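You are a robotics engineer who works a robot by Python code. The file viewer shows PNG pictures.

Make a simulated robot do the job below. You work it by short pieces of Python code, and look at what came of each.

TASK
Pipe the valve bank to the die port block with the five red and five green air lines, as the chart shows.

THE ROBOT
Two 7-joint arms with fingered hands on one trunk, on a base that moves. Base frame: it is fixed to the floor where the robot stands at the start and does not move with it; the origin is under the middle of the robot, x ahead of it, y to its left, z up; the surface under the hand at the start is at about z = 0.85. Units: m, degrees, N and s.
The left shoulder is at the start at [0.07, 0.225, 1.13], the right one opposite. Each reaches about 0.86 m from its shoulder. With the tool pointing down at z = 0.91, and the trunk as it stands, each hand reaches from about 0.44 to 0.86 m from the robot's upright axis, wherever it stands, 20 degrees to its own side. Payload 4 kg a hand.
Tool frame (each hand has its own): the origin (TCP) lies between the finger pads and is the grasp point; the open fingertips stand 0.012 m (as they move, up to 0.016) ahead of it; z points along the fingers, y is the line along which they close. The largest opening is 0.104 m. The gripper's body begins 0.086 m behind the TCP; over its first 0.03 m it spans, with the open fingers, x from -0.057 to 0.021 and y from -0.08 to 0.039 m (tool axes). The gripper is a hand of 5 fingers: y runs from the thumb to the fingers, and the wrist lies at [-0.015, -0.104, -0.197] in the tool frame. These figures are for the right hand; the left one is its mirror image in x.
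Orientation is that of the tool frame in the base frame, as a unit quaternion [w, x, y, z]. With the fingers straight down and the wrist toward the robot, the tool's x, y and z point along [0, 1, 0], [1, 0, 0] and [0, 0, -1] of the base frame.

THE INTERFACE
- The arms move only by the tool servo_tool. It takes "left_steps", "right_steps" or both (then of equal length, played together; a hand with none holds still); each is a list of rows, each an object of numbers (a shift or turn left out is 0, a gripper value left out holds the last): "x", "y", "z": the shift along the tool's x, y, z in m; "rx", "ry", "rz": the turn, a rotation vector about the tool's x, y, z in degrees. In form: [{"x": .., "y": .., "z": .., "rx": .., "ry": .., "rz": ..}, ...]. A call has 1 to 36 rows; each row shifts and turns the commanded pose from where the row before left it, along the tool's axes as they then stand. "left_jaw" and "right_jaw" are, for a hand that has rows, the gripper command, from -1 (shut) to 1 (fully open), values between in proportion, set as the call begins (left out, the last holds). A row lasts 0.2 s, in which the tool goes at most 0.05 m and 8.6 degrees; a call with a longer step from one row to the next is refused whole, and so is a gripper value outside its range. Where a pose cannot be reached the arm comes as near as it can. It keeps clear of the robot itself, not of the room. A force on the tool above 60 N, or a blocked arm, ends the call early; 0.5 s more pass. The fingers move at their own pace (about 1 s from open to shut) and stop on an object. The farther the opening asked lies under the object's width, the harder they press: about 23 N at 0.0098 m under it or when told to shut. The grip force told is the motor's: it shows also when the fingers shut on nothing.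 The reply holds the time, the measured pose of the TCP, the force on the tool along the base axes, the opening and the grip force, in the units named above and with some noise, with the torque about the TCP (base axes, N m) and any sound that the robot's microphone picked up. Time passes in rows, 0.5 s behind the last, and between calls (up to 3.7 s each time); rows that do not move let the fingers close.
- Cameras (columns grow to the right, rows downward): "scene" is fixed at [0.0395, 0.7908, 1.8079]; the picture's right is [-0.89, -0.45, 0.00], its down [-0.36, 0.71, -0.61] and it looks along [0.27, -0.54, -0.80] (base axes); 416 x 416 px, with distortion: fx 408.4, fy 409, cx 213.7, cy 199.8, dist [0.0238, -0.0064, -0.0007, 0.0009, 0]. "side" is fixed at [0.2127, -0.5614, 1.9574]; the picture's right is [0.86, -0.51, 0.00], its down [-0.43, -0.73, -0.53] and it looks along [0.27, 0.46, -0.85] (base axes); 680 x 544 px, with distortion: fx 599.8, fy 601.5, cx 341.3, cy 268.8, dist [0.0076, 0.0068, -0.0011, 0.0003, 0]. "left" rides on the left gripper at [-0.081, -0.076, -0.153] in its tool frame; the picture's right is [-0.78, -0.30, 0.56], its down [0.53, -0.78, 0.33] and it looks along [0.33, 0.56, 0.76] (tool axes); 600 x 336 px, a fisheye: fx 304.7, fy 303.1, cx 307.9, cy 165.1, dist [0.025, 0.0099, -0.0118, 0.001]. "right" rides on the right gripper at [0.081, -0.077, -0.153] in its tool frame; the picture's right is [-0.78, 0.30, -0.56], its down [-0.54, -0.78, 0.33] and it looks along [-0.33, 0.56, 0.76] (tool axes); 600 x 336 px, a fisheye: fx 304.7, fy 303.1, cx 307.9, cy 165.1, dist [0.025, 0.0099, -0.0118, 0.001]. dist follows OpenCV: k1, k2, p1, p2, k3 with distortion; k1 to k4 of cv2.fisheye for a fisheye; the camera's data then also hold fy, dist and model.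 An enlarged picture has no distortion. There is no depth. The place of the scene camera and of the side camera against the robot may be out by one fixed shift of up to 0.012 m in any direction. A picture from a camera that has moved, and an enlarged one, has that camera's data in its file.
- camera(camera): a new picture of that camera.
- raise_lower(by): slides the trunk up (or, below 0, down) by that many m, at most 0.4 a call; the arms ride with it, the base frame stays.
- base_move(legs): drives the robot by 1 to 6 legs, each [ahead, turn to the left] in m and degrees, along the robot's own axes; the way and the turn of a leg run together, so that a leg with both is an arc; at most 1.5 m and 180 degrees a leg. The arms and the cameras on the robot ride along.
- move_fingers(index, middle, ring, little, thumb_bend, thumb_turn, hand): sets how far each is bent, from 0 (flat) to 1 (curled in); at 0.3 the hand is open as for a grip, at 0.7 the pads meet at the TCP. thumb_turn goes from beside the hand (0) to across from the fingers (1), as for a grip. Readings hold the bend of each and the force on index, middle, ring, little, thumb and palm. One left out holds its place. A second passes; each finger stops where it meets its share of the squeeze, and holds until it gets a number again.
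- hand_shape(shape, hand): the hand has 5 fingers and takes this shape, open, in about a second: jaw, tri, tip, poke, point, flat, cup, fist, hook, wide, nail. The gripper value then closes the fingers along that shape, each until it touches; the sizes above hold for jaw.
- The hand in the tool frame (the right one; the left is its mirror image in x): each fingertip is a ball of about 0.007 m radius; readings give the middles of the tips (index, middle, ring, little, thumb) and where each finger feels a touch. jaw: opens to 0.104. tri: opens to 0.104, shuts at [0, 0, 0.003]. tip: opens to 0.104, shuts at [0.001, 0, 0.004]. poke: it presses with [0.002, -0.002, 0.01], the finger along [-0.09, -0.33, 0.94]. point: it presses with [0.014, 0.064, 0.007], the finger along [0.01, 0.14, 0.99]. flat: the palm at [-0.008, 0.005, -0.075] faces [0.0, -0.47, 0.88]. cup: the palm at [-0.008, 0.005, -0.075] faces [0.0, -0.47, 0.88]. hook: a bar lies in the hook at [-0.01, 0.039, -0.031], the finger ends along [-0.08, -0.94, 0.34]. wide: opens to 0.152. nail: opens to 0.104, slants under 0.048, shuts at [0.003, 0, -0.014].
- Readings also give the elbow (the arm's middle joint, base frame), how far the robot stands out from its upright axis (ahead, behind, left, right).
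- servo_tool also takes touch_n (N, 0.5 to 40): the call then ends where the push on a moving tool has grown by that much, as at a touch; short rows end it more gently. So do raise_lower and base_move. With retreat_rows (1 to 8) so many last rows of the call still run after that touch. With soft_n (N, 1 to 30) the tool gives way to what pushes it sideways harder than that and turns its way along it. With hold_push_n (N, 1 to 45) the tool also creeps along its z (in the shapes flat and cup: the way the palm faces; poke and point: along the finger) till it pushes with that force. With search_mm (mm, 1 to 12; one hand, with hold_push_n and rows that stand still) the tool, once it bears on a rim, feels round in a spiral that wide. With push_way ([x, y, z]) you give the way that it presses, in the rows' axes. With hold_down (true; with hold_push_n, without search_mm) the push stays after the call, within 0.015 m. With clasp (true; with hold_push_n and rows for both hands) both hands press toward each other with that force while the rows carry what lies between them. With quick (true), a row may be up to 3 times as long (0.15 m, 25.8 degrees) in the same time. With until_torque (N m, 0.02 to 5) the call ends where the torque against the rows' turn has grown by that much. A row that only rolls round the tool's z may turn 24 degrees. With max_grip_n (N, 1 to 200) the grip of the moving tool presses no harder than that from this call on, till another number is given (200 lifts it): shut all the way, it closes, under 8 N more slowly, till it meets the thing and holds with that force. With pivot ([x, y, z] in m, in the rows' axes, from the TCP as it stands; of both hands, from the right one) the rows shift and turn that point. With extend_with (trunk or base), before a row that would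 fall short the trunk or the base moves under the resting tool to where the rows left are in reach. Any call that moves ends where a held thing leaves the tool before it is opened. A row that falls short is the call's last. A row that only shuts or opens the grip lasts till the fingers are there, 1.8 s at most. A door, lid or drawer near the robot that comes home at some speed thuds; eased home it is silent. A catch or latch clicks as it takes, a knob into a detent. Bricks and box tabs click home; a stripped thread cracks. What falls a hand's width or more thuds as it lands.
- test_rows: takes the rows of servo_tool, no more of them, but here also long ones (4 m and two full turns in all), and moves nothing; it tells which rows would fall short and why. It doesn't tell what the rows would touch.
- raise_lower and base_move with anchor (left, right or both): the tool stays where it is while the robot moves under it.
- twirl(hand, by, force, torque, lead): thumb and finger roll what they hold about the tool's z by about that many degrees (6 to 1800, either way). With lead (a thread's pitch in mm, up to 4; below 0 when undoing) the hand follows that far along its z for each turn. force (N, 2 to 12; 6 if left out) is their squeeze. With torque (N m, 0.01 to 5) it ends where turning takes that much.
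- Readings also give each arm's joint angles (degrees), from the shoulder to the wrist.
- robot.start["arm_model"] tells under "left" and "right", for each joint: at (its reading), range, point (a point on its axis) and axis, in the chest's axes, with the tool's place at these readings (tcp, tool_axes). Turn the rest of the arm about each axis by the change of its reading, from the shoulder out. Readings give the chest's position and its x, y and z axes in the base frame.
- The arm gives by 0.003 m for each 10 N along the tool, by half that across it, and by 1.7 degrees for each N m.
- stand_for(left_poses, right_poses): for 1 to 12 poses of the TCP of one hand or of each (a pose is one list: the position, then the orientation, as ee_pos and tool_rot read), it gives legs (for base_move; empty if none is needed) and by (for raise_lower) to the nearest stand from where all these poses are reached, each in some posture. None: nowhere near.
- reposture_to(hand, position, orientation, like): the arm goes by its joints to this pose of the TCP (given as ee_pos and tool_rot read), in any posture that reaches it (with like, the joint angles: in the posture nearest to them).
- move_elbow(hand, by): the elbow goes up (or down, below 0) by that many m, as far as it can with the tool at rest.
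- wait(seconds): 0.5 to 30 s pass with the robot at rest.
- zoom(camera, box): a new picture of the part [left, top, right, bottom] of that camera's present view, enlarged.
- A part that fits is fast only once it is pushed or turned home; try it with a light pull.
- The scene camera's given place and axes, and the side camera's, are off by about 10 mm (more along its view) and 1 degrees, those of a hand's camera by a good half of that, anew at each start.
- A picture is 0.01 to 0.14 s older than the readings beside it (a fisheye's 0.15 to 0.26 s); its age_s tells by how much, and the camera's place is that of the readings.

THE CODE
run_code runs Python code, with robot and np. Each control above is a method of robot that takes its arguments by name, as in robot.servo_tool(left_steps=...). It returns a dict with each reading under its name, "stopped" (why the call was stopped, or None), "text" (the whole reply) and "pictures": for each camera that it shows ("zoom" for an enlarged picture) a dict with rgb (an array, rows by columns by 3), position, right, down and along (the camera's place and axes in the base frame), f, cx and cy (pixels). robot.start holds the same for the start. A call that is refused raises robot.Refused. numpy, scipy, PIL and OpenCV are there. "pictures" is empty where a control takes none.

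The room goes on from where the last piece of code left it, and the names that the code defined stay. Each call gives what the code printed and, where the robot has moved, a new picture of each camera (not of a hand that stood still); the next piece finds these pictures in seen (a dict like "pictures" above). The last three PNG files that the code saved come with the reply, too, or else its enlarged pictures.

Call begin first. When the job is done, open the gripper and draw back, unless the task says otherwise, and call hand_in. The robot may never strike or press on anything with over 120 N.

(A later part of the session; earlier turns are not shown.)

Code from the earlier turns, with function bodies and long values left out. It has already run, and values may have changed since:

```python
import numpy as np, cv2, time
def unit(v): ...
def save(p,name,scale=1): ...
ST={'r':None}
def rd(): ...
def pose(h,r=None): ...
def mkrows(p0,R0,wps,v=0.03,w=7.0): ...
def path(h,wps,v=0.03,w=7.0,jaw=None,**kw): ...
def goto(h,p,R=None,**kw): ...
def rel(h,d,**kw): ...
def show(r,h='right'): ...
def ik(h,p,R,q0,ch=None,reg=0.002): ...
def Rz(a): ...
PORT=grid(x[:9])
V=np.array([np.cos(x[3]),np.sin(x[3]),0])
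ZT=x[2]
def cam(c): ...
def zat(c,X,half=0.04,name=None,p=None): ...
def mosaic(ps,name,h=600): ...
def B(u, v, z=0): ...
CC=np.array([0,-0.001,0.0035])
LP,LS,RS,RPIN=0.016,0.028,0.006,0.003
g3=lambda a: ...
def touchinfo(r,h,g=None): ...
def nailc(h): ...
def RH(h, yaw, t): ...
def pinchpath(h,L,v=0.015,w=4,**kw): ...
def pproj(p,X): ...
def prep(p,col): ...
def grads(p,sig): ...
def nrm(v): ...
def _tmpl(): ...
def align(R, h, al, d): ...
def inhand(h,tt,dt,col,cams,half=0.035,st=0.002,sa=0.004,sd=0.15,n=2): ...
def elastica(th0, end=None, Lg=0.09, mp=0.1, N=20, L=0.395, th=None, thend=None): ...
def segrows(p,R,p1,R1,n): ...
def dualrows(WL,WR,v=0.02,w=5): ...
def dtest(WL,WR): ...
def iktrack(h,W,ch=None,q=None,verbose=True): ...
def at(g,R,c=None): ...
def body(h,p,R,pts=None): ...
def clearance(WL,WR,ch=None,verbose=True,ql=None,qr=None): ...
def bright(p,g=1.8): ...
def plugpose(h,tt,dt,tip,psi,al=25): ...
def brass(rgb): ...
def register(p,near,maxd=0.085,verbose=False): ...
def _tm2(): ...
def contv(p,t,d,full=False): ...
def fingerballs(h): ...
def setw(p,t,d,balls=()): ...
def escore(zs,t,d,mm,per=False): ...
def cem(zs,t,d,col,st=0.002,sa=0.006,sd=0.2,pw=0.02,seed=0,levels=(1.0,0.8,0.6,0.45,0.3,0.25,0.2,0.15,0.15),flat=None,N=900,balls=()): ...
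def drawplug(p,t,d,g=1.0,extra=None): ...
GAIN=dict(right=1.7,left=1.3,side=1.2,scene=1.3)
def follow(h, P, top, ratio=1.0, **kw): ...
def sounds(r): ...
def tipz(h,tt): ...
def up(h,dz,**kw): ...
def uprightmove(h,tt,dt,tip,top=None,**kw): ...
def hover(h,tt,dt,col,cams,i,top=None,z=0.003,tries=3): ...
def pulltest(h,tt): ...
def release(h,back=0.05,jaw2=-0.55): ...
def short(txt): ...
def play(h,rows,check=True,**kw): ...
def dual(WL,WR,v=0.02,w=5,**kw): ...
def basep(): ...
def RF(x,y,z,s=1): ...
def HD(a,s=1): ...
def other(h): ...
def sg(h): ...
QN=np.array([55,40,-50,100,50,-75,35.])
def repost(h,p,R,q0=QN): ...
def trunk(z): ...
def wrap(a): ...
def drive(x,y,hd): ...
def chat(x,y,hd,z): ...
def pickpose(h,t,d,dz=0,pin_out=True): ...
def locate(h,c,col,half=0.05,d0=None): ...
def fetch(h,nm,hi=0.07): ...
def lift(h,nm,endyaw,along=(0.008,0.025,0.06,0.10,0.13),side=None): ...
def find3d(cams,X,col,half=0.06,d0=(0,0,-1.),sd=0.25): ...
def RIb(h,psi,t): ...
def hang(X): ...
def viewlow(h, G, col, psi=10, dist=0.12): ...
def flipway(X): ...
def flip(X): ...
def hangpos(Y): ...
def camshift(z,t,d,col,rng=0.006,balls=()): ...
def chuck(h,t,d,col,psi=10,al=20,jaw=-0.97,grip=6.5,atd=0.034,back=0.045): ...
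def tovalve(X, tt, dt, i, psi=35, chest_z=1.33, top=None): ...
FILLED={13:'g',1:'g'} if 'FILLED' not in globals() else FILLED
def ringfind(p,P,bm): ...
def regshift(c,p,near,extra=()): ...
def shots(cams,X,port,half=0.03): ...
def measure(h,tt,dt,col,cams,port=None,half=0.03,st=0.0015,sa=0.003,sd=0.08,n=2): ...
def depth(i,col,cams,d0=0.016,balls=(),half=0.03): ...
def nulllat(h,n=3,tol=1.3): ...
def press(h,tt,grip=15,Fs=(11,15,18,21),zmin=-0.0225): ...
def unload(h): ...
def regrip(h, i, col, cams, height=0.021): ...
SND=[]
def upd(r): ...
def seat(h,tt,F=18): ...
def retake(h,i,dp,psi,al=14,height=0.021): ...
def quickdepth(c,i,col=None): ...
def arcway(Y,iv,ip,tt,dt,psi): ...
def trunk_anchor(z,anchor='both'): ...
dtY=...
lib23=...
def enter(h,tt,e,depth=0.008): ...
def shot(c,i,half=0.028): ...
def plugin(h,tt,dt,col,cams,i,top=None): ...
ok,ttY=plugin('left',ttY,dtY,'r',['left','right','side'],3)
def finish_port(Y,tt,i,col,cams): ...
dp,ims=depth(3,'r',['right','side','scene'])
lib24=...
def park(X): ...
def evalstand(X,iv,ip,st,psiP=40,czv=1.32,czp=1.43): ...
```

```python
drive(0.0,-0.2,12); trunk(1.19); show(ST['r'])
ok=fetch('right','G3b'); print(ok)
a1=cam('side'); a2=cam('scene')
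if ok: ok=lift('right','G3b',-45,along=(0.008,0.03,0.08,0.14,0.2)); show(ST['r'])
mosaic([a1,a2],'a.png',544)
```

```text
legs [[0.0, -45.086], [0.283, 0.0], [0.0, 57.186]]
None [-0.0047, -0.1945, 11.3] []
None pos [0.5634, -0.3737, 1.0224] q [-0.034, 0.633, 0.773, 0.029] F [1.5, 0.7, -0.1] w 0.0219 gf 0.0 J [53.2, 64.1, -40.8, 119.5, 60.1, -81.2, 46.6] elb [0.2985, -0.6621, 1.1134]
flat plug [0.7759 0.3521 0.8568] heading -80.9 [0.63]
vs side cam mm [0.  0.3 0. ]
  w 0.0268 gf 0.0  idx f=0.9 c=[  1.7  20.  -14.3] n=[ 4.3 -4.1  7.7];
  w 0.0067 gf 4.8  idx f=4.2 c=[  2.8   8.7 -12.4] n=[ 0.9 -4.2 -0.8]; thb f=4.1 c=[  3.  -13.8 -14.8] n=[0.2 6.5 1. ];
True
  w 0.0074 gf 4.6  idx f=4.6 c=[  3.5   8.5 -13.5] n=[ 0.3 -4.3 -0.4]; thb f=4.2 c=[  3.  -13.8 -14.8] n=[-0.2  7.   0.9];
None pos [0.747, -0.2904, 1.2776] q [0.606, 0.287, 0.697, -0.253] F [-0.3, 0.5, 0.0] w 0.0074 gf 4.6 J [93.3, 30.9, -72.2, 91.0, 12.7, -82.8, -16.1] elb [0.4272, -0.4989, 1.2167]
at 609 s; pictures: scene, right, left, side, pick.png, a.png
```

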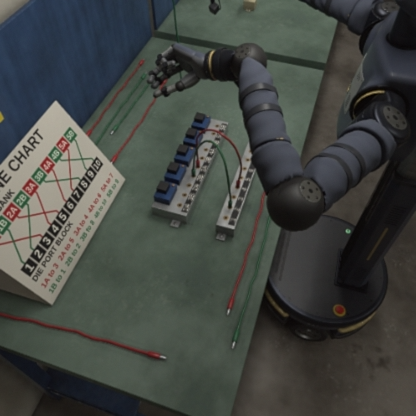

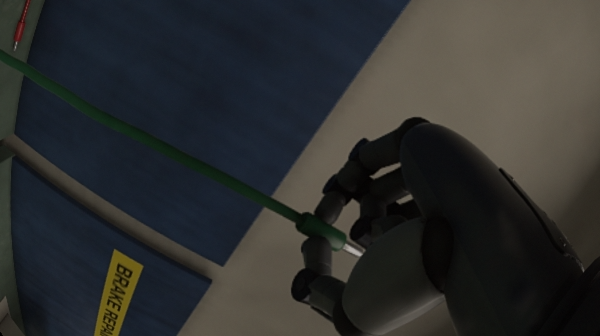

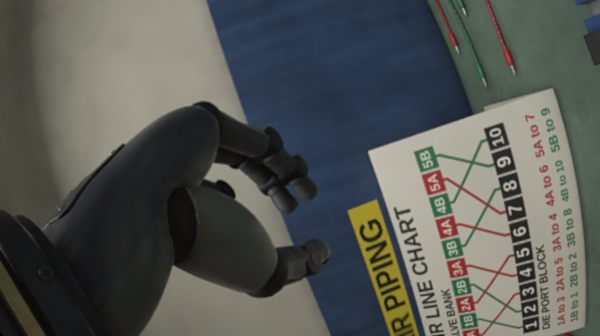

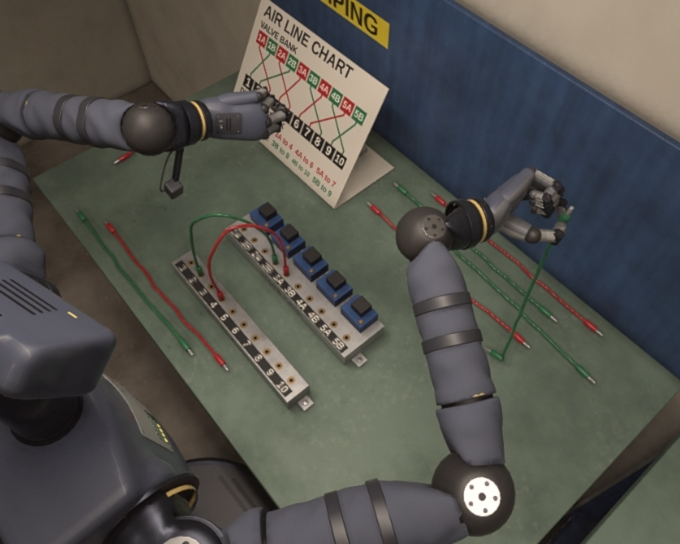

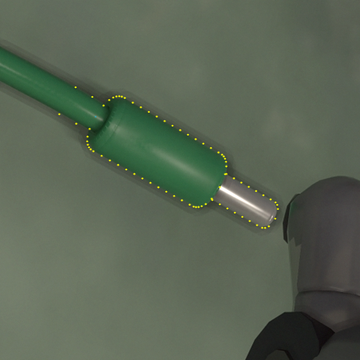

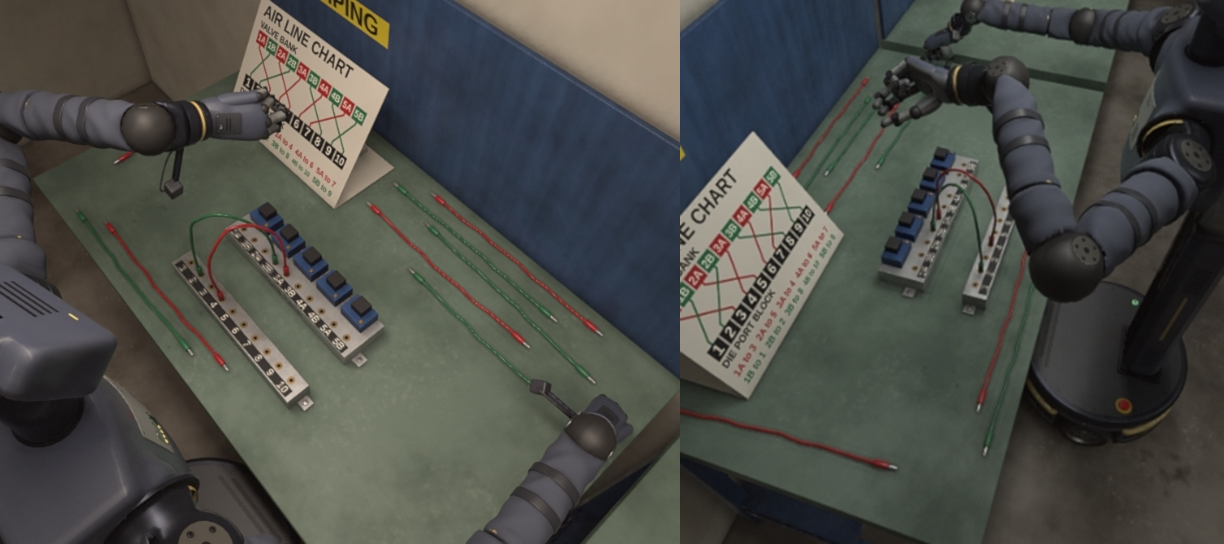

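```python
lib25=r'''
def chuck(h,t,d,col,psi=10,al=20,jaw=-0.97,grip=6.5,atd=0.034,back=0.045):
    R,dt=align(RIb(h,psi,al),h,al,d); c=CC+[-0.0007*sg(h),0,0]; g=t-atd*d; pt=g-R@c
    fw=unit(R[:,2]-(R[:,2]@d)*d)
    r=path(h,[(pt-back*fw,R)],v=0.025,jaw=-0.35); r=path(h,[(pt,R)],v=0.012); r=upd(robot.wait(seconds=1.5))
    z=zat(h,t-0.024*d,0.035); bl=fingerballs(h)
    t2,d2,sc=max([cem([z],t,d,col,st=0.0025,sa=0.001,sd=0.06,seed=k,balls=bl,pw=0.012) for k in range(2)],key=lambda r:r[2].sum())
    s_=(t2-atd*d2)-g; s_-=(s_@d)*d; save(drawplug(z,t2,d2,GAIN[h]),'chuck.png',0.55)
    e=pt+s_-pose(h)[0]; print('own-camera shift',np.round(s_*1000,1),sc,'move',np.round(e*1000,1))
    assert sc[0]>0.3 and np.linalg.norm(s_)<0.007,'plug not seen between the fingers'
    if np.linalg.norm(e)>0.0006: r=goto(h,pose(h)[0]+e,R); r=rd()
    r=upd(robot.servo_tool(**{h+'_steps':[{}]*10,h+'_jaw':jaw},max_grip_n=grip)); r=rd(); touchinfo(r,h)
    ff=r[h+'_finger forces']; assert ff[4]>2.5 and ff[0]+ff[1]>2.5,'no grip'
    dt=unit([-0.27*sg(h),0,0.96]); return CC+[0.001*sg(h),0,0]+atd*dt,dt
def hangpos(Y):
    p,R=pose(Y); fw=unit([R[0,2],R[1,2],0]); return p-0.09*fw+[0,0,-0.40]
def raisehose(X):
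    p,R=pose(X); a=np.degrees(np.arctan2(R[1,2],R[0,2])); pinchpath(X,[(p+R@nailc(X)+[0,0,0.06],RH(X,a,90))],v=0.01)
    trunk(1.44); hang(X)
'''
open('lib25.py','w').write(lib25); exec(lib25)
raisehose('right'); drive(-0.17,-0.10,8); touchinfo(ST['r'],'right')
G=pose('right')[0]+pose('right')[1]@nailc('right')-[0,0,0.42]
t,d,sc,ims=viewlow('left',G,'g'); mosaic(ims,'a.png',350)
ttY,dtY=chuck('left',t,d,'g')
```

```text
right off target by 3.3 mm 0.4 deg
  w 0.0066 gf 5.4  idx f=3.6 c=[  3.5   8.5 -13.5] n=[-0.9 -4.6  0.8]; thb f=3.4 c=[  2.9 -13.  -15.4] n=[-0.4  4.7  3.1];
legs [[0.0, -41.056], [-0.19, 0.0], [0.0, 37.756]]
None [-0.1665, -0.1088, 8.1] []
  w 0.0056 gf 5.1  idx f=5.1 c=[  4.1   9.  -14.1] n=[-0.8 -5.3  1. ]; thb f=4.7 c=[  2.9 -13.  -15.4] n=[0.8 5.6 2. ];
plug [0.2835 0.0989 1.0992] dir [-0.006   0.0045 -1.    ] score [0.17 0.64 0.7 ] ['left', 'side', 'scene']
own-camera shift [ 2.7  0.2 -0. ] [0.59] move [ 4.1  1.7 -1.3]
  w 0.0059 gf 4.6  idx f=1.8 c=[-9.2  7.6  3.5] n=[ 4.9 -2.4 -1.6]; mid f=3.3 c=[ 8.9 10.2  4.1] n=[-3.9 -4.9  0.5]; thb f=4.1 c=[ -1.1 -10.2   2.7] n=[ 1.4  6.  -0.2];
at 644 s; pictures: scene, right, left, side, a.png, chuck.png
```

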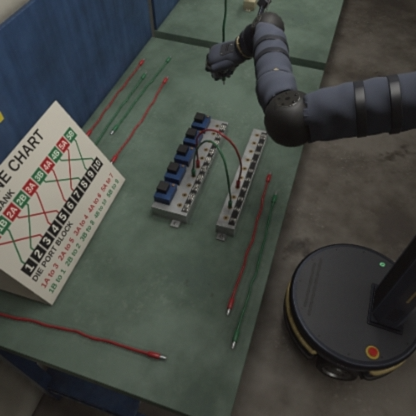

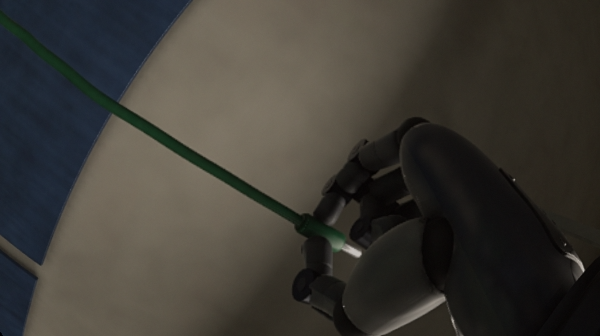

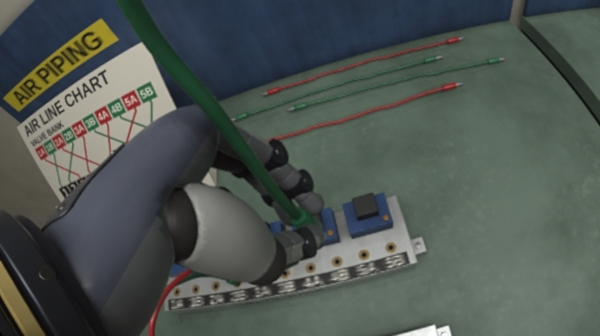

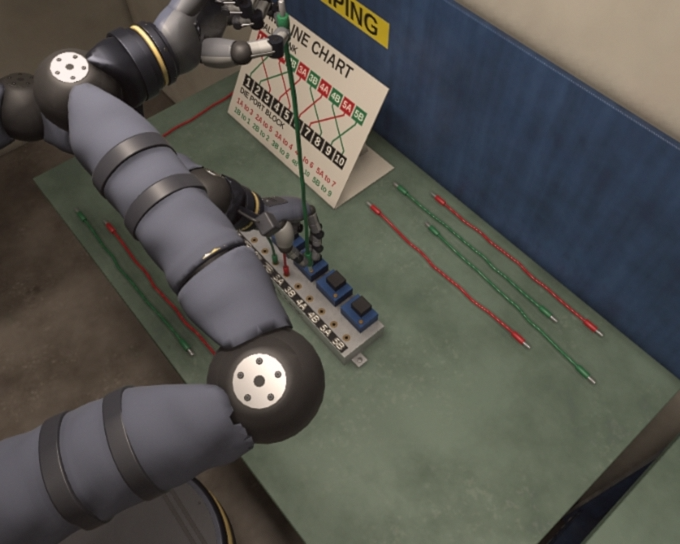

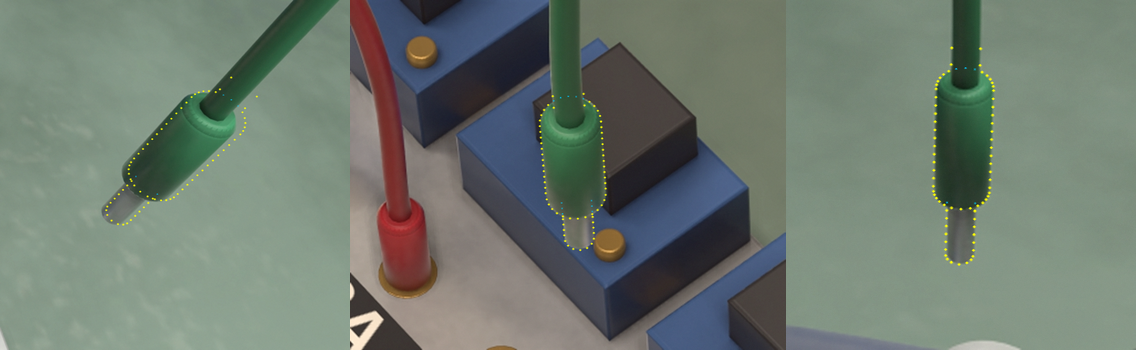

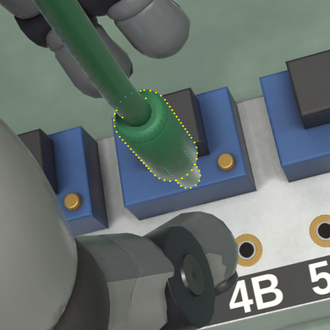

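```python
r=upd(robot.servo_tool(left_steps=[{}]*4,left_jaw=-0.97,max_grip_n=8)); touchinfo(r,'left')
flip('right')
t,d,sc,ims=viewlow('right',hangpos('left'),'g'); print('vs guess',t-0.03*d-hangpos('left')); mosaic(ims,'a.png',350); touchinfo(ST['r'],'left')
ttX,dtX=chuck('right',t,d,'g')
```

```text
w 0.0059 gf 6.1  idx f=1.9 c=[-7.4  7.4  4. ] n=[ 3.5 -2.3 -1.9]; mid f=3.5 c=[8.6 8.8 3.6] n=[-2.7 -3.3  0.6]; thb f=4.6 c=[ -1.1 -10.2   2.7] n=[2.4 5.4 0.2];
  w 0.0052 gf 7.9  idx f=3.1 c=[-7.4  7.4  4. ] n=[ 2.8 -1.  -3.1]; mid f=6.2 c=[8.8 9.5 3.1] n=[-2.1 -4.5  0.9]; thb f=6.7 c=[ -1.1 -10.2   2.7] n=[2.1 5.9 0.6];
  w 0.0053 gf 4.9  idx f=4.0 c=[  3.9   8.  -13.1] n=[-1.4 -4.8  1.8]; thb f=4.2 c=[  3.5 -12.7 -15.1] n=[-1.7  5.6  2.7];
  w 0.0062 gf 8.1  idx f=2.6 c=[-9.3  8.9  4.2] n=[ 4.8 -2.8 -3.7]; mid f=6.2 c=[8.8 9.5 3.1] n=[-4.  -3.8  1.2]; thb f=6.7 c=[ -0.4 -10.2   1.5] n=[1.4 6.3 1.7];
  w 0.0052 gf 4.5  idx f=4.5 c=[  3.9   8.  -13.1] n=[-2.8 -4.2  4.2]; thb f=4.5 c=[  2.8 -13.4 -12.9] n=[-1.1  5.7  4.7];
  w 0.0069 gf 7.5  idx f=3.0 c=[-9.6  8.4  2.6] n=[ 3.7 -2.  -2.5]; mid f=5.5 c=[8.8 9.5 3.1] n=[-3.4 -3.   1.4]; thb f=6.3 c=[ -0.4 -10.9   2.4] n=[0.  6.9 0.5];
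plug [0.2302 0.0881 1.1176] dir [-0.0313 -0.0243 -0.9992] score [0.65 0.33 0.68] ['right', 'side', 'scene']
vs guess [ 0.0128 -0.0054 -0.0014]
  w 0.0069 gf 7.6  idx f=2.3 c=[-9.6  8.4  2.6] n=[ 4.7 -2.8 -2.5]; mid f=5.4 c=[10.7  9.4  2.9] n=[-4.4 -3.5  2.4]; thb f=6.4 c=[ -0.4 -10.9   2.4] n=[1.3 6.8 0.8];
own-camera shift [-0.4 -0.1  0. ] [0.61] move [ 0.9  1.2 -0.6]
  w 0.0041 gf 6.5  idx f=2.8 c=[9.  7.4 3.4] n=[-4.2 -4.4 -0.5]; mid f=3.2 c=[-8.3  5.9  4.1] n=[ 2.7 -3.8  4.3]; thb f=6.0 c=[ -0.2 -12.5   3.8] n=[ 0.7  5.7 -0.9];
at 675 s; pictures: scene, right, left, side, a.png, chuck.png
```

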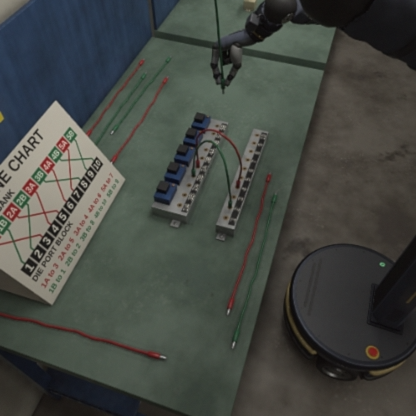

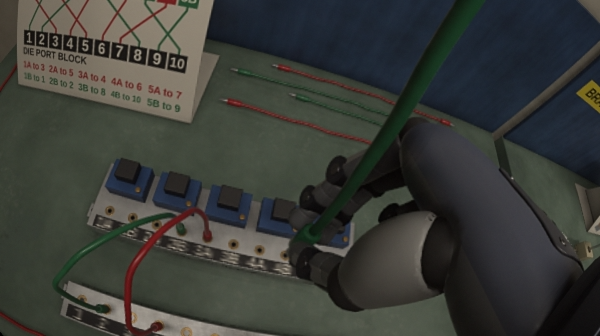

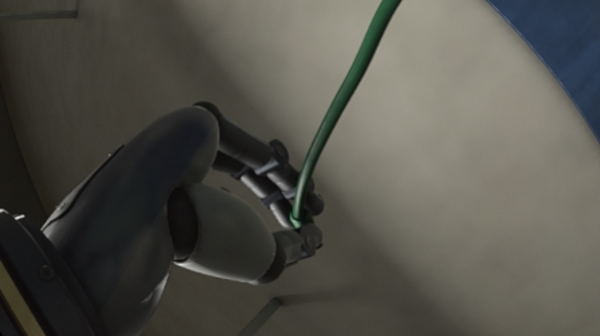

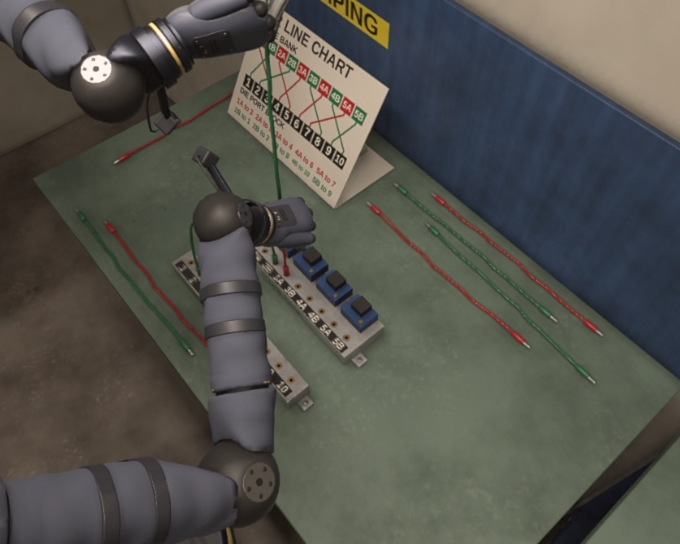

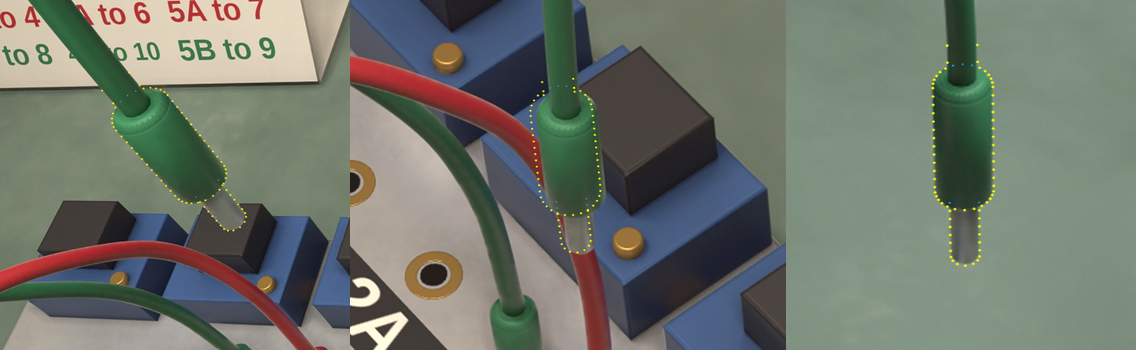

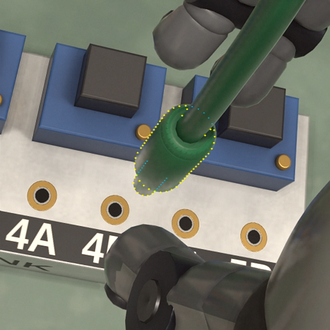

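```python
lib26=r'''
def inhand2(h,tt,dt,col,cams,st=0.002,sd=0.14):
    # fixed cameras first; the hand's own camera is shifted by its port registration
    near=PORT[np.argmin(np.linalg.norm(PORT[:,:2]-pose(h)[0][:2],axis=1))]
    p,R=pose(h); t=p+R@tt; d=R@dt; zs=shots(cams,t-0.016*d,near); bl=fingerballs(h)
    t,d,sc=max([cem(zs,t,d,col,st=st,sa=0.003,sd=sd,seed=k,balls=bl) for k in range(3)],key=lambda r:r[2].sum())
    s=[z['reg'] for z in zs if z['cam']==h]; s=s[0] if s else 0
    tt,dt=R.T@(t-p-s),R.T@d
    print('inhand tip',np.round(tt*1000,1),'alpha %.1f beta %.1f'%(np.degrees(np.arctan2(dt[0],dt[2])),np.degrees(np.arcsin(dt[1]))),sc)
    return tt,dt,sc,[drawplug(z,t,d,GAIN[z['cam']]) for z in zs]
'''
open('lib26.py','w').write(lib26); exec(lib26)
ttX,dtX,sc,ims=inhand2('right',ttX,dtX,'g',['right','scene']); mosaic(ims,'b.png',350)
tovalve('right',ttX,dtX,15,psi=30,chest_z=1.32)
ttX,dtX,sc,ims=measure('right',ttX,dtX,'g',['right','scene'],PORT[15],st=0.002,sd=0.08,n=3); mosaic(ims,'a.png',450)
```

```text
reg right [16, 17, 12, 15] [ 0.2 -0.2 -0.1]
inhand tip [-9.8 -5.  35.2] alpha -16.5 beta -4.0 [0.73 0.68]
  w 0.0042 gf 6.6  idx f=3.3 c=[9.  7.4 3.4] n=[-3.2 -4.  -0.6]; mid f=3.1 c=[-8.8  5.   3.8] n=[ 4.2 -2.9  3.8]; thb f=5.6 c=[ -0.2 -12.5   3.8] n=[ 0.1  6.  -0.8];
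  w 0.0043 gf 7.6  idx f=3.3 c=[-8.   8.1  3.8] n=[ 3.9 -1.7 -1.9]; mid f=6.4 c=[9.1 9.1 2.5] n=[-3.9 -3.1  3.1]; thb f=6.6 c=[ -1.5 -10.7   2.7] n=[1.7 6.7 0.4];
None pos [0.4651, 0.0267, 0.9504] q [-0.052, 0.809, 0.569, 0.135] F [0.4, -0.2, -0.1] w 0.0042 gf 6.6 J [49.2, 1.7, -62.6, 71.4, 3.0, -78.6, 92.2] elb [0.1882, -0.2754, 1.1126]
  reg right [11] [ 0.2 -0.3 -0.1]
inhand tip [-6.6 -4.7 35.6] alpha -12.2 beta -3.7 [0.63 0.42]
  tip-port u,v,z mm [-0.33  3.32 23.85] tilt u,v deg [-3.3  2.2]
at 682 s; pictures: scene, right, left, side, b.png, a.png
```

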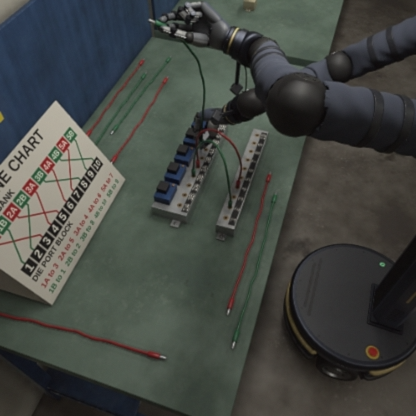

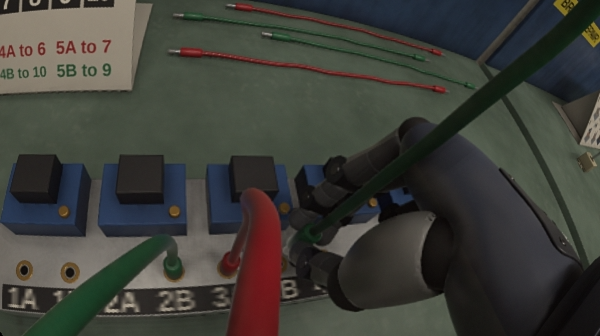

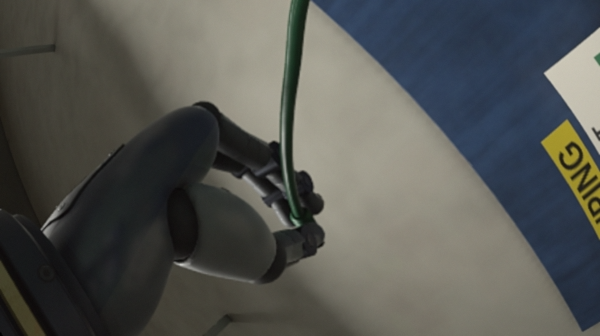

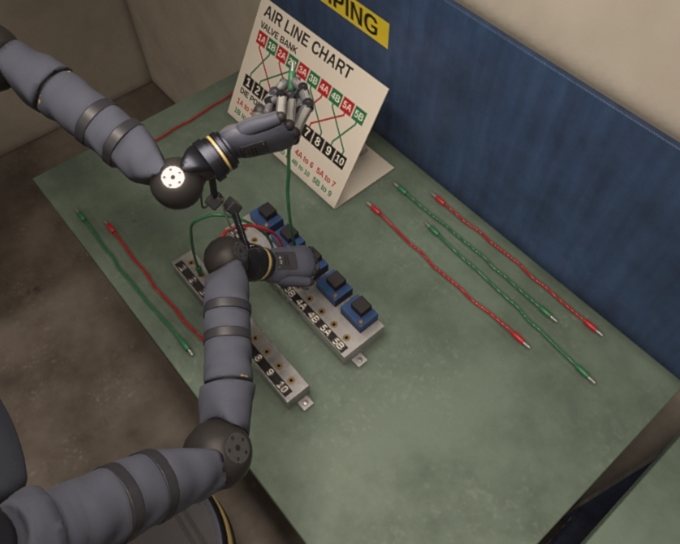

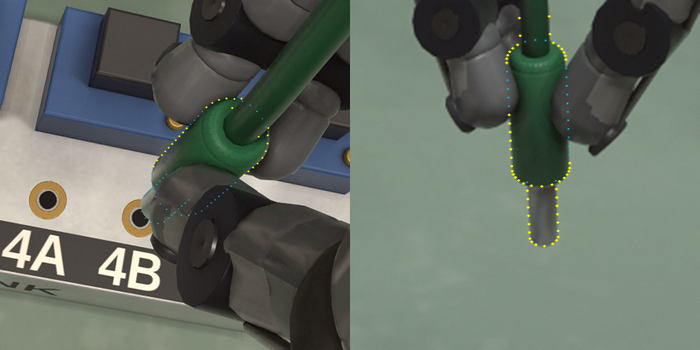

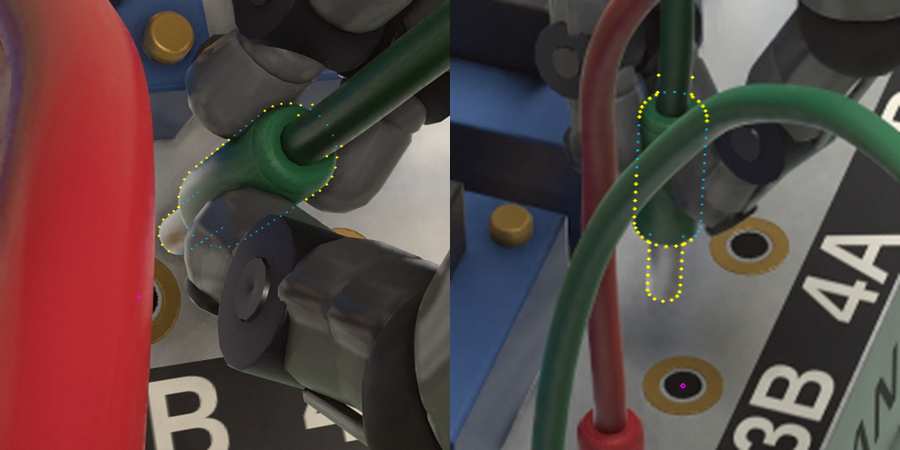

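```python
ok,ttX=plugin('right',ttX,dtX,'g',['right','scene'],15,top=np.zeros(3))
```

```text
reg right [15, 11] [-0.4  0.1 -0.1]
inhand tip [-6.9 -3.8 36.2] alpha -12.7 beta -3.9 [0.55 0.48]
  tip-port u,v,z mm [-0.21 -0.17  2.95] tilt u,v deg [ 0.4 -0.1]
STOP: stopped in row 12 (right hand): the force on the tool changed by as much as was asked; the commanded pose now 
enter: tip z -7.1 [0.6, -0.8, 1.1]
  w 0.0042 gf 6.5  idx f=4.0 c=[9.  7.4 3.4] n=[-2.9 -4.5 -0.3]; mid f=4.4 c=[-8.8  5.   3.8] n=[ 3.2 -2.2  5.4]; thb f=5.9 c=[ -0.2 -12.5   3.8] n=[ 0.4  6.1 -0.7];
  w 0.0028 gf 14.7  idx f=10.0 c=[9.8 7.8 3.6] n=[-2.9 -3.6 -1. ]; mid f=12.6 c=[-8.2  6.2  4.7] n=[ 3.9 -3.7  5.5]; thb f=14.5 c=[  1.3 -10.9   1.6] n=[0.6 4.5 1.6];
 push 11 lat [-0.4  0.4] tip z -11.2 [-6.0, -1.3, 5.4] None [] [4.9, 8.1, 0.1, 0.1, 13.8, 0.1]
 push 15 lat [-2.6  0.9] tip z -16.9 [-2.5, 1.0, 11.5] None [] [5.1, 5.8, 0.0, 0.0, 11.9, 0.0]
 push 18 lat [-1.8  0.7] tip z -24.6 [-2.1, 2.1, 11.2] None [] [3.6, 5.9, 0.0, 0.0, 10.8, 0.1]
NO SNAP []
at 704 s; pictures: scene, right, left, side, a.png, b.png
```

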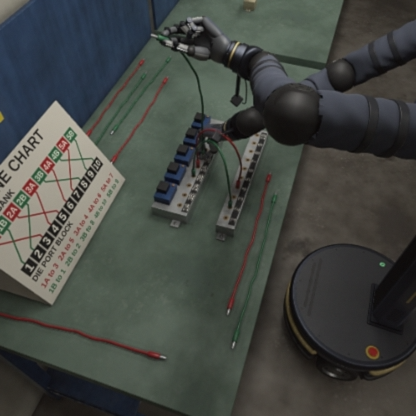

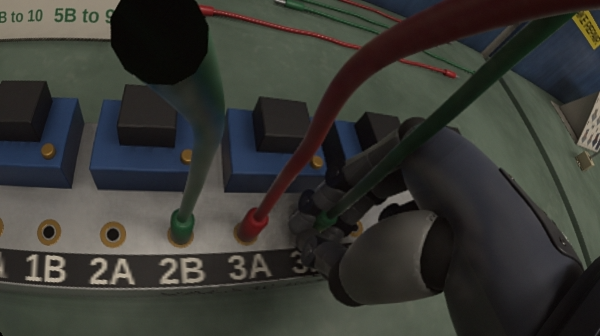

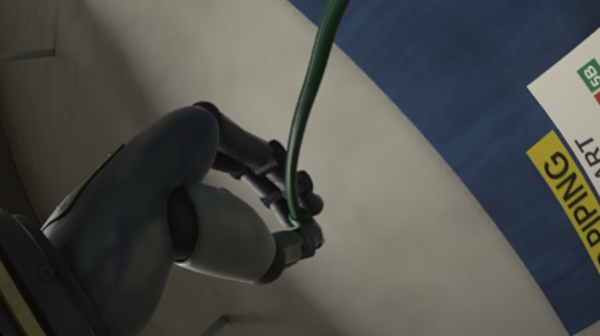

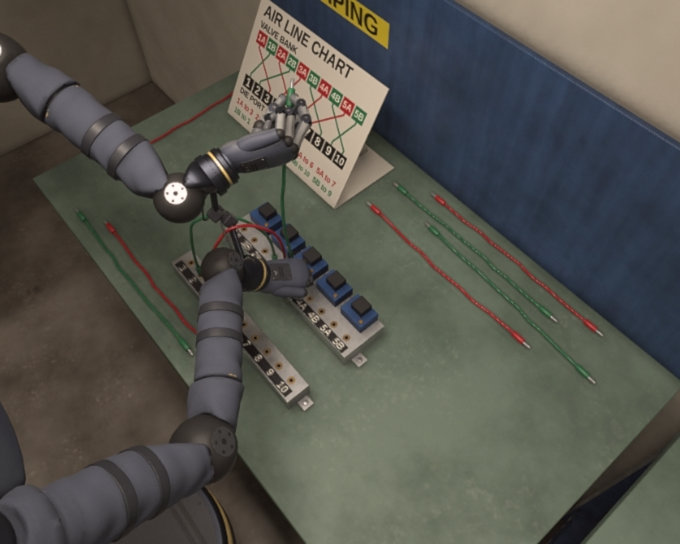

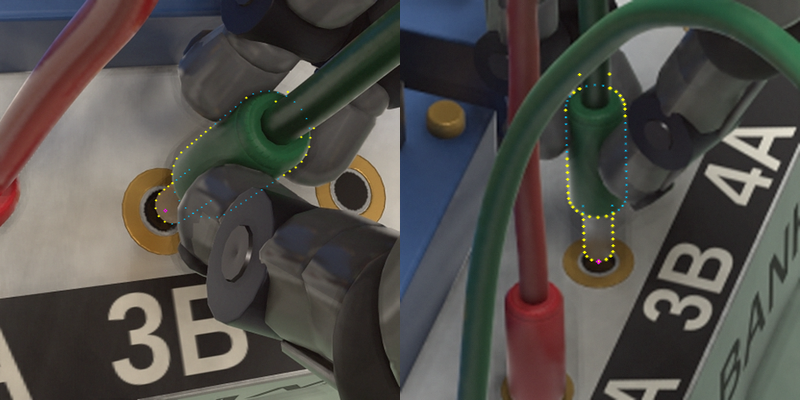

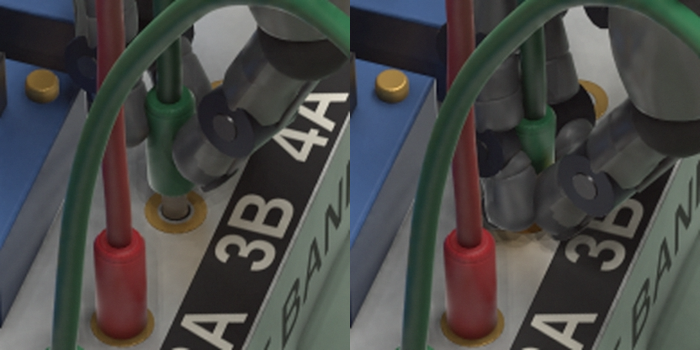

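```python
r=ST['r']; touchinfo(r,'right'); print(r['right_bend'],r['right_ft_force'])
p,R=pose('right'); s_,used=regshift('right',cam('right'),PORT[15]); g=PORT[15].copy(); g[2]=(p+R@CC)[2]; print('port axis in tool',np.round(R.T@(g-p-s_)*1000,1),'finger height',g[2]-ZT,used)
mosaic([bright(zat('right',PORT[15]+[0,0,0.02],0.035),2),shot('scene',15,0.035)],'a.png',500)
```

```text
w 0.0022 gf 15.6  idx f=3.6 c=[8.7 2.7 2.8] n=[ -0.8   8.4 -14.6]; mid f=5.9 c=[-10.3  -3.1   0.4] n=[ 5.4  5.8 -2.3]; thb f=10.8 c=[ 1.8 -4.5  0.4] n=[-0.9  4.7  1.1];
[0.71, 0.73, 1.0, 1.0, 0.68, 1.0] [-2.1, 2.1, 11.2]
port axis in tool [-0.4  6.4  4.5] finger height 0.008855127582185984 [11, 12]
at 704 s; pictures: a.png
```

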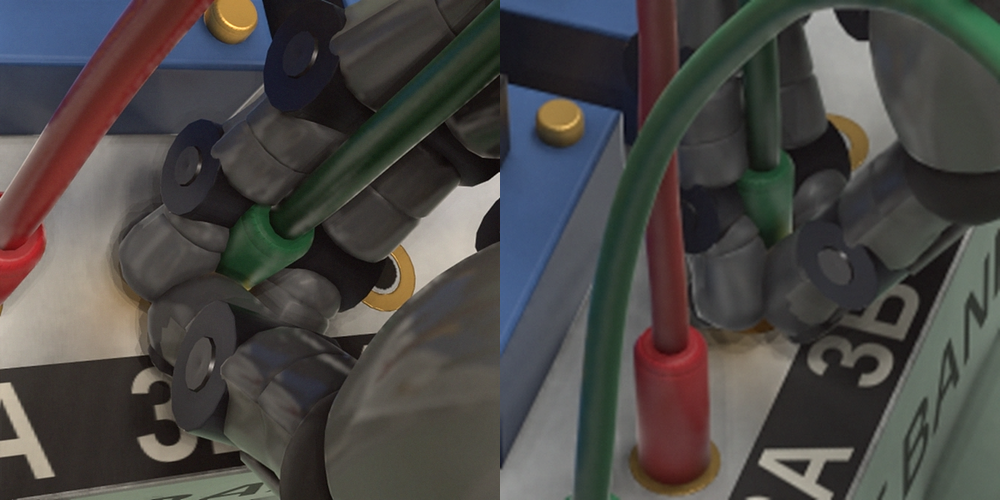

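```python
unload('right'); print(ST['r']['right_ft_force'])
for j in (-0.9,-0.8):
    r=upd(robot.servo_tool(right_steps=[{}]*4,right_jaw=j)); touchinfo(r,'right'); print(r['right_ft_force'])
p,R=pose('right'); y=unit([R[0,1],R[1,1],0])
r=rel('right',0.006*y,v=0.002); r=rd(); touchinfo(r,'right'); print(r['right_ft_force'])
r=up('right',0.014,v=0.002,rest=2); touchinfo(r,'right'); rd()
dp,ims=depth(15,'g',['right','scene'],d0=0.011,balls=fingerballs('right')); mosaic(ims,'a.png',450)
```

```text
[-1.4, 3.5, 0.3]
  w 0.0077 gf 0.0  idx f=1.8 c=[ 7.9 12.1  4. ] n=[-2.  -1.9 -1.4]; mid f=2.6 c=[-7.6 13.8  5.3] n=[-4.5 -0.7  6.1];
[0.5, 1.5, 1.5]
  w 0.0106 gf 0.0  idx f=1.3 c=[ 9.1 13.3  4.1] n=[-3.2 -3.5 -1.4]; thb f=1.0 c=[ -0.3 -13.5   2.7] n=[-5.5 -0.2  9.7];
[1.0, -0.3, 2.0]
  w 0.011 gf 0.1  idx f=1.5 c=[ 7.4 11.2  4.4] n=[  5.9  15.3 -12.1]; mid f=0.7 c=[-9.4 11.4  4.3] n=[  4.3  27.  -15.3];
[-2.4, 0.3, -0.1]
  w 0.0103 gf 0.1 
  reg right [16] [-0.9 -0.7  0.1]
port 15 tip-port mm [  0.39   0.11 -12.37] tilt [0.6 1. ] [0.57 0.31]
at 714 s; pictures: scene, right, side, a.png
```

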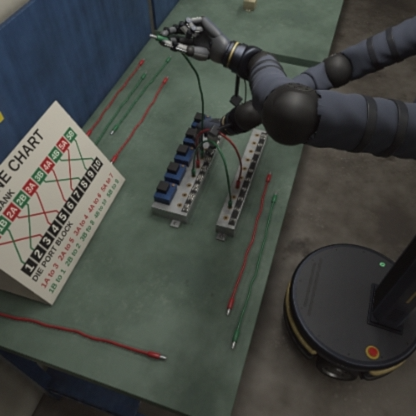

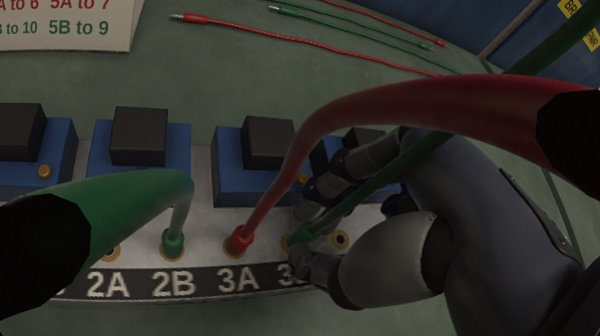

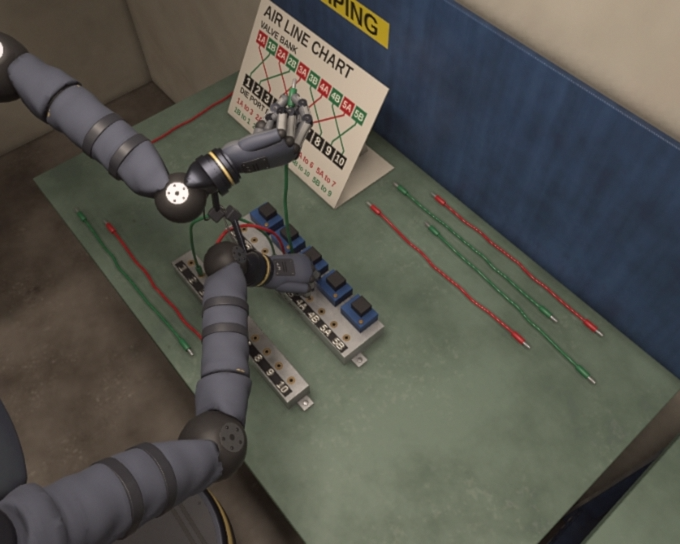

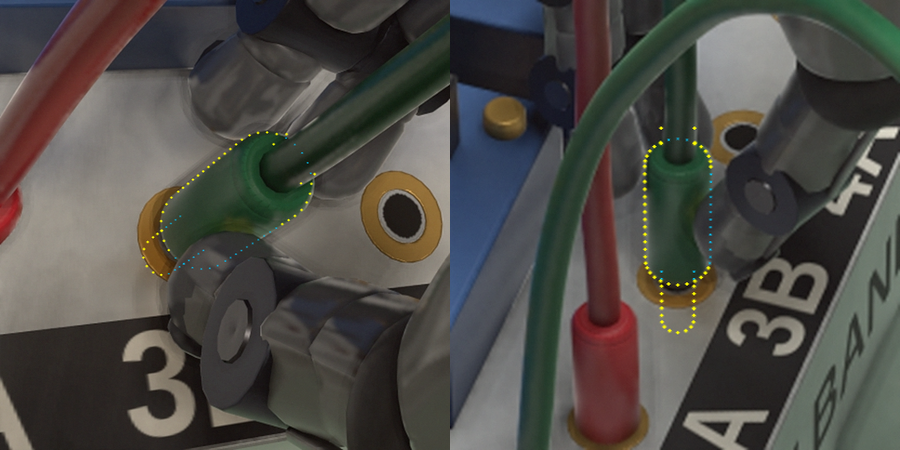

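```python
lib27=r'''
def nulllat(h,n=3,tol=1.5,ref=None,lim=0.002):
    for k in range(n):
        r=upd(robot.servo_tool(**{h+'_steps':[{}]*3})); F=np.array(r.get(h+'_mean force',r[h+'_ft_force'])); F[2]=0
        if np.linalg.norm(F)<tol: break
        m=F*0.0004; m*=min(1,0.0012/np.linalg.norm(m)); p,R=pose(h)
        if ref is not None:
            o=(p+m-ref)*[1,1,0]
            if np.linalg.norm(o)>lim: break
        play(h,mkrows(p,R,[(p+m,R)]))
    return F
def place(h,i,dp,height=0.021,off=0.0028,s=None):
    # fingers open: put the port axis between thumb and middle finger
    if s is None: s,used=regshift(h,cam(h),PORT[i])
    p,R=pose(h); g=PORT[i]+[0,0,LP-dp+height]; tgt=g-R@(CC+[-off*sg(h),-0.0005,0])-s
    path(h,[(tgt,R)],v=0.003); rd()
    s2,used=regshift(h,cam(h),PORT[i])
    if used: tgt=tgt+s-s2
    if np.linalg.norm(pose(h)[0]-tgt)>0.0009: path(h,[(tgt,R)]); rd()
    p,R=pose(h); print('place err',np.round((p-tgt)*1000,1)); return R.T@(PORT[i]-[0,0,dp]-p-(s2 if used else s))
def press(h,tt,grip=15,Fs=(12,15,18,20),zmin=-0.021):
    r=upd(robot.servo_tool(**{h+'_steps':[{}]*6,h+'_jaw':-1},max_grip_n=grip)); touchinfo(r,h); ref=pose(h)[0]; n=len(SND)
    for F in Fs:
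        L=nulllat(h,ref=ref)
        if len(SND)>n: break
        p,R=pose(h); r=upd(robot.servo_tool(**{h+'_steps':[{}]*4},hold_push_n=F,push_way=(R.T@[0,0,-1.]).tolist()))
        print(' push',F,'lat',np.round(L[:2],1),'tip z %.1f'%(tipz(h,tt)*1000),r[h+'_ft_force'],r['stopped'],sounds(r),r[h+'_finger forces'])
        if len(SND)>n or tipz(h,tt)<zmin or r['stopped']: break
    if len(SND)>n:
        for k in range(2):
            L=nulllat(h,2,ref=ref); z0=tipz(h,tt); p,R=pose(h)
            r=upd(robot.servo_tool(**{h+'_steps':[{}]*5},hold_push_n=17,push_way=(R.T@[0,0,-1.]).tolist()))
            print(' seat tip z %.1f -> %.1f'%(z0*1000,tipz(h,tt)*1000),r[h+'_ft_force'],r[h+'_finger forces'])
            if r[h+'_ft_force'][2]>15 or tipz(h,tt)<zmin: break
    print('snap' if len(SND)>n else 'NO SNAP',SND[n:]); return len(SND)>n
def plugin(h,tt,dt,col,cams,i,top=None):
    tt,dt,e,sc,ims=hover(h,tt,dt,col,cams,i,top=top); mosaic(ims,'a.png',380)
    assert np.hypot(*e[:2])<0.0016 and e[2]>0,'not aligned'
    if top is not None: rel(other(h),[0,0,-0.012])
    ok=enter(h,tt,e); A=[shot(cams[-1],i)]; mosaic(A,'b.png',330)
    assert ok,'not entered'
    p,R=pose(h); r=upd(robot.servo_tool(**{h+'_steps':[{}]*7},hold_push_n=6.5,push_way=(R.T@[0,0,-1.]).tolist())); z=tipz(h,tt); print('first push tip z %.1f'%(z*1000),r[h+'_ft_force'])
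    unload(h); r=upd(robot.servo_tool(**{h+'_steps':[{}]*4,h+'_jaw':-0.76})); touchinfo(r,h); up(h,0.005,rest=1); rd()
    dp,ims=depth(i,col,cams,d0=0.0095,balls=fingerballs(h)); A.append(ims[-1]); mosaic(A,'b.png',330)
    assert 0.005<dp<0.0175,'depth?'
    tt=place(h,i,dp); ok=press(h,tt); mosaic(A+[shot(cams[-1],i)],'b.png',330)
    return ok,tt
'''
open('lib27.py','w').write(lib27); exec(lib27)
r=upd(robot.servo_tool(right_steps=[{}]*2,right_jaw=-0.72))
ttX=place('right',15,0.0124); ok=press('right',ttX); mosaic([shot('scene',15)],'a.png',400)
```

```text
place err [-1.4  0.2  0.1]
  w 0.0029 gf 10.3  idx f=2.8 c=[6.5 2.3 1.5] n=[-3.8  0.  -0.9]; mid f=7.8 c=[-10.4  10.3   5.3] n=[ 2.5 -3.7 -0.5]; thb f=9.0 c=[ 0.8 -9.1  2.8] n=[-2.9  5.6  0.8];
 push 12 lat [-0.7  0.7] tip z -16.1 [-1.7, -1.5, 10.7] None [] [3.4, 17.8, 0.0, 0.0, 17.3, 0.1]
 push 15 lat [-1.3 -0.3] tip z -17.9 [-3.8, -2.4, 13.6] None [] [2.9, 13.8, 0.0, 0.0, 15.9, 0.1]
 seat tip z -21.7 -> -22.3 [-1.0, -1.9, 16.5] [0.1, 15.5, 0.1, 0.1, 15.8, 0.1]
snap [(727.1, 'heard: snap')]
at 731 s; pictures: scene, right, side, a.png
```

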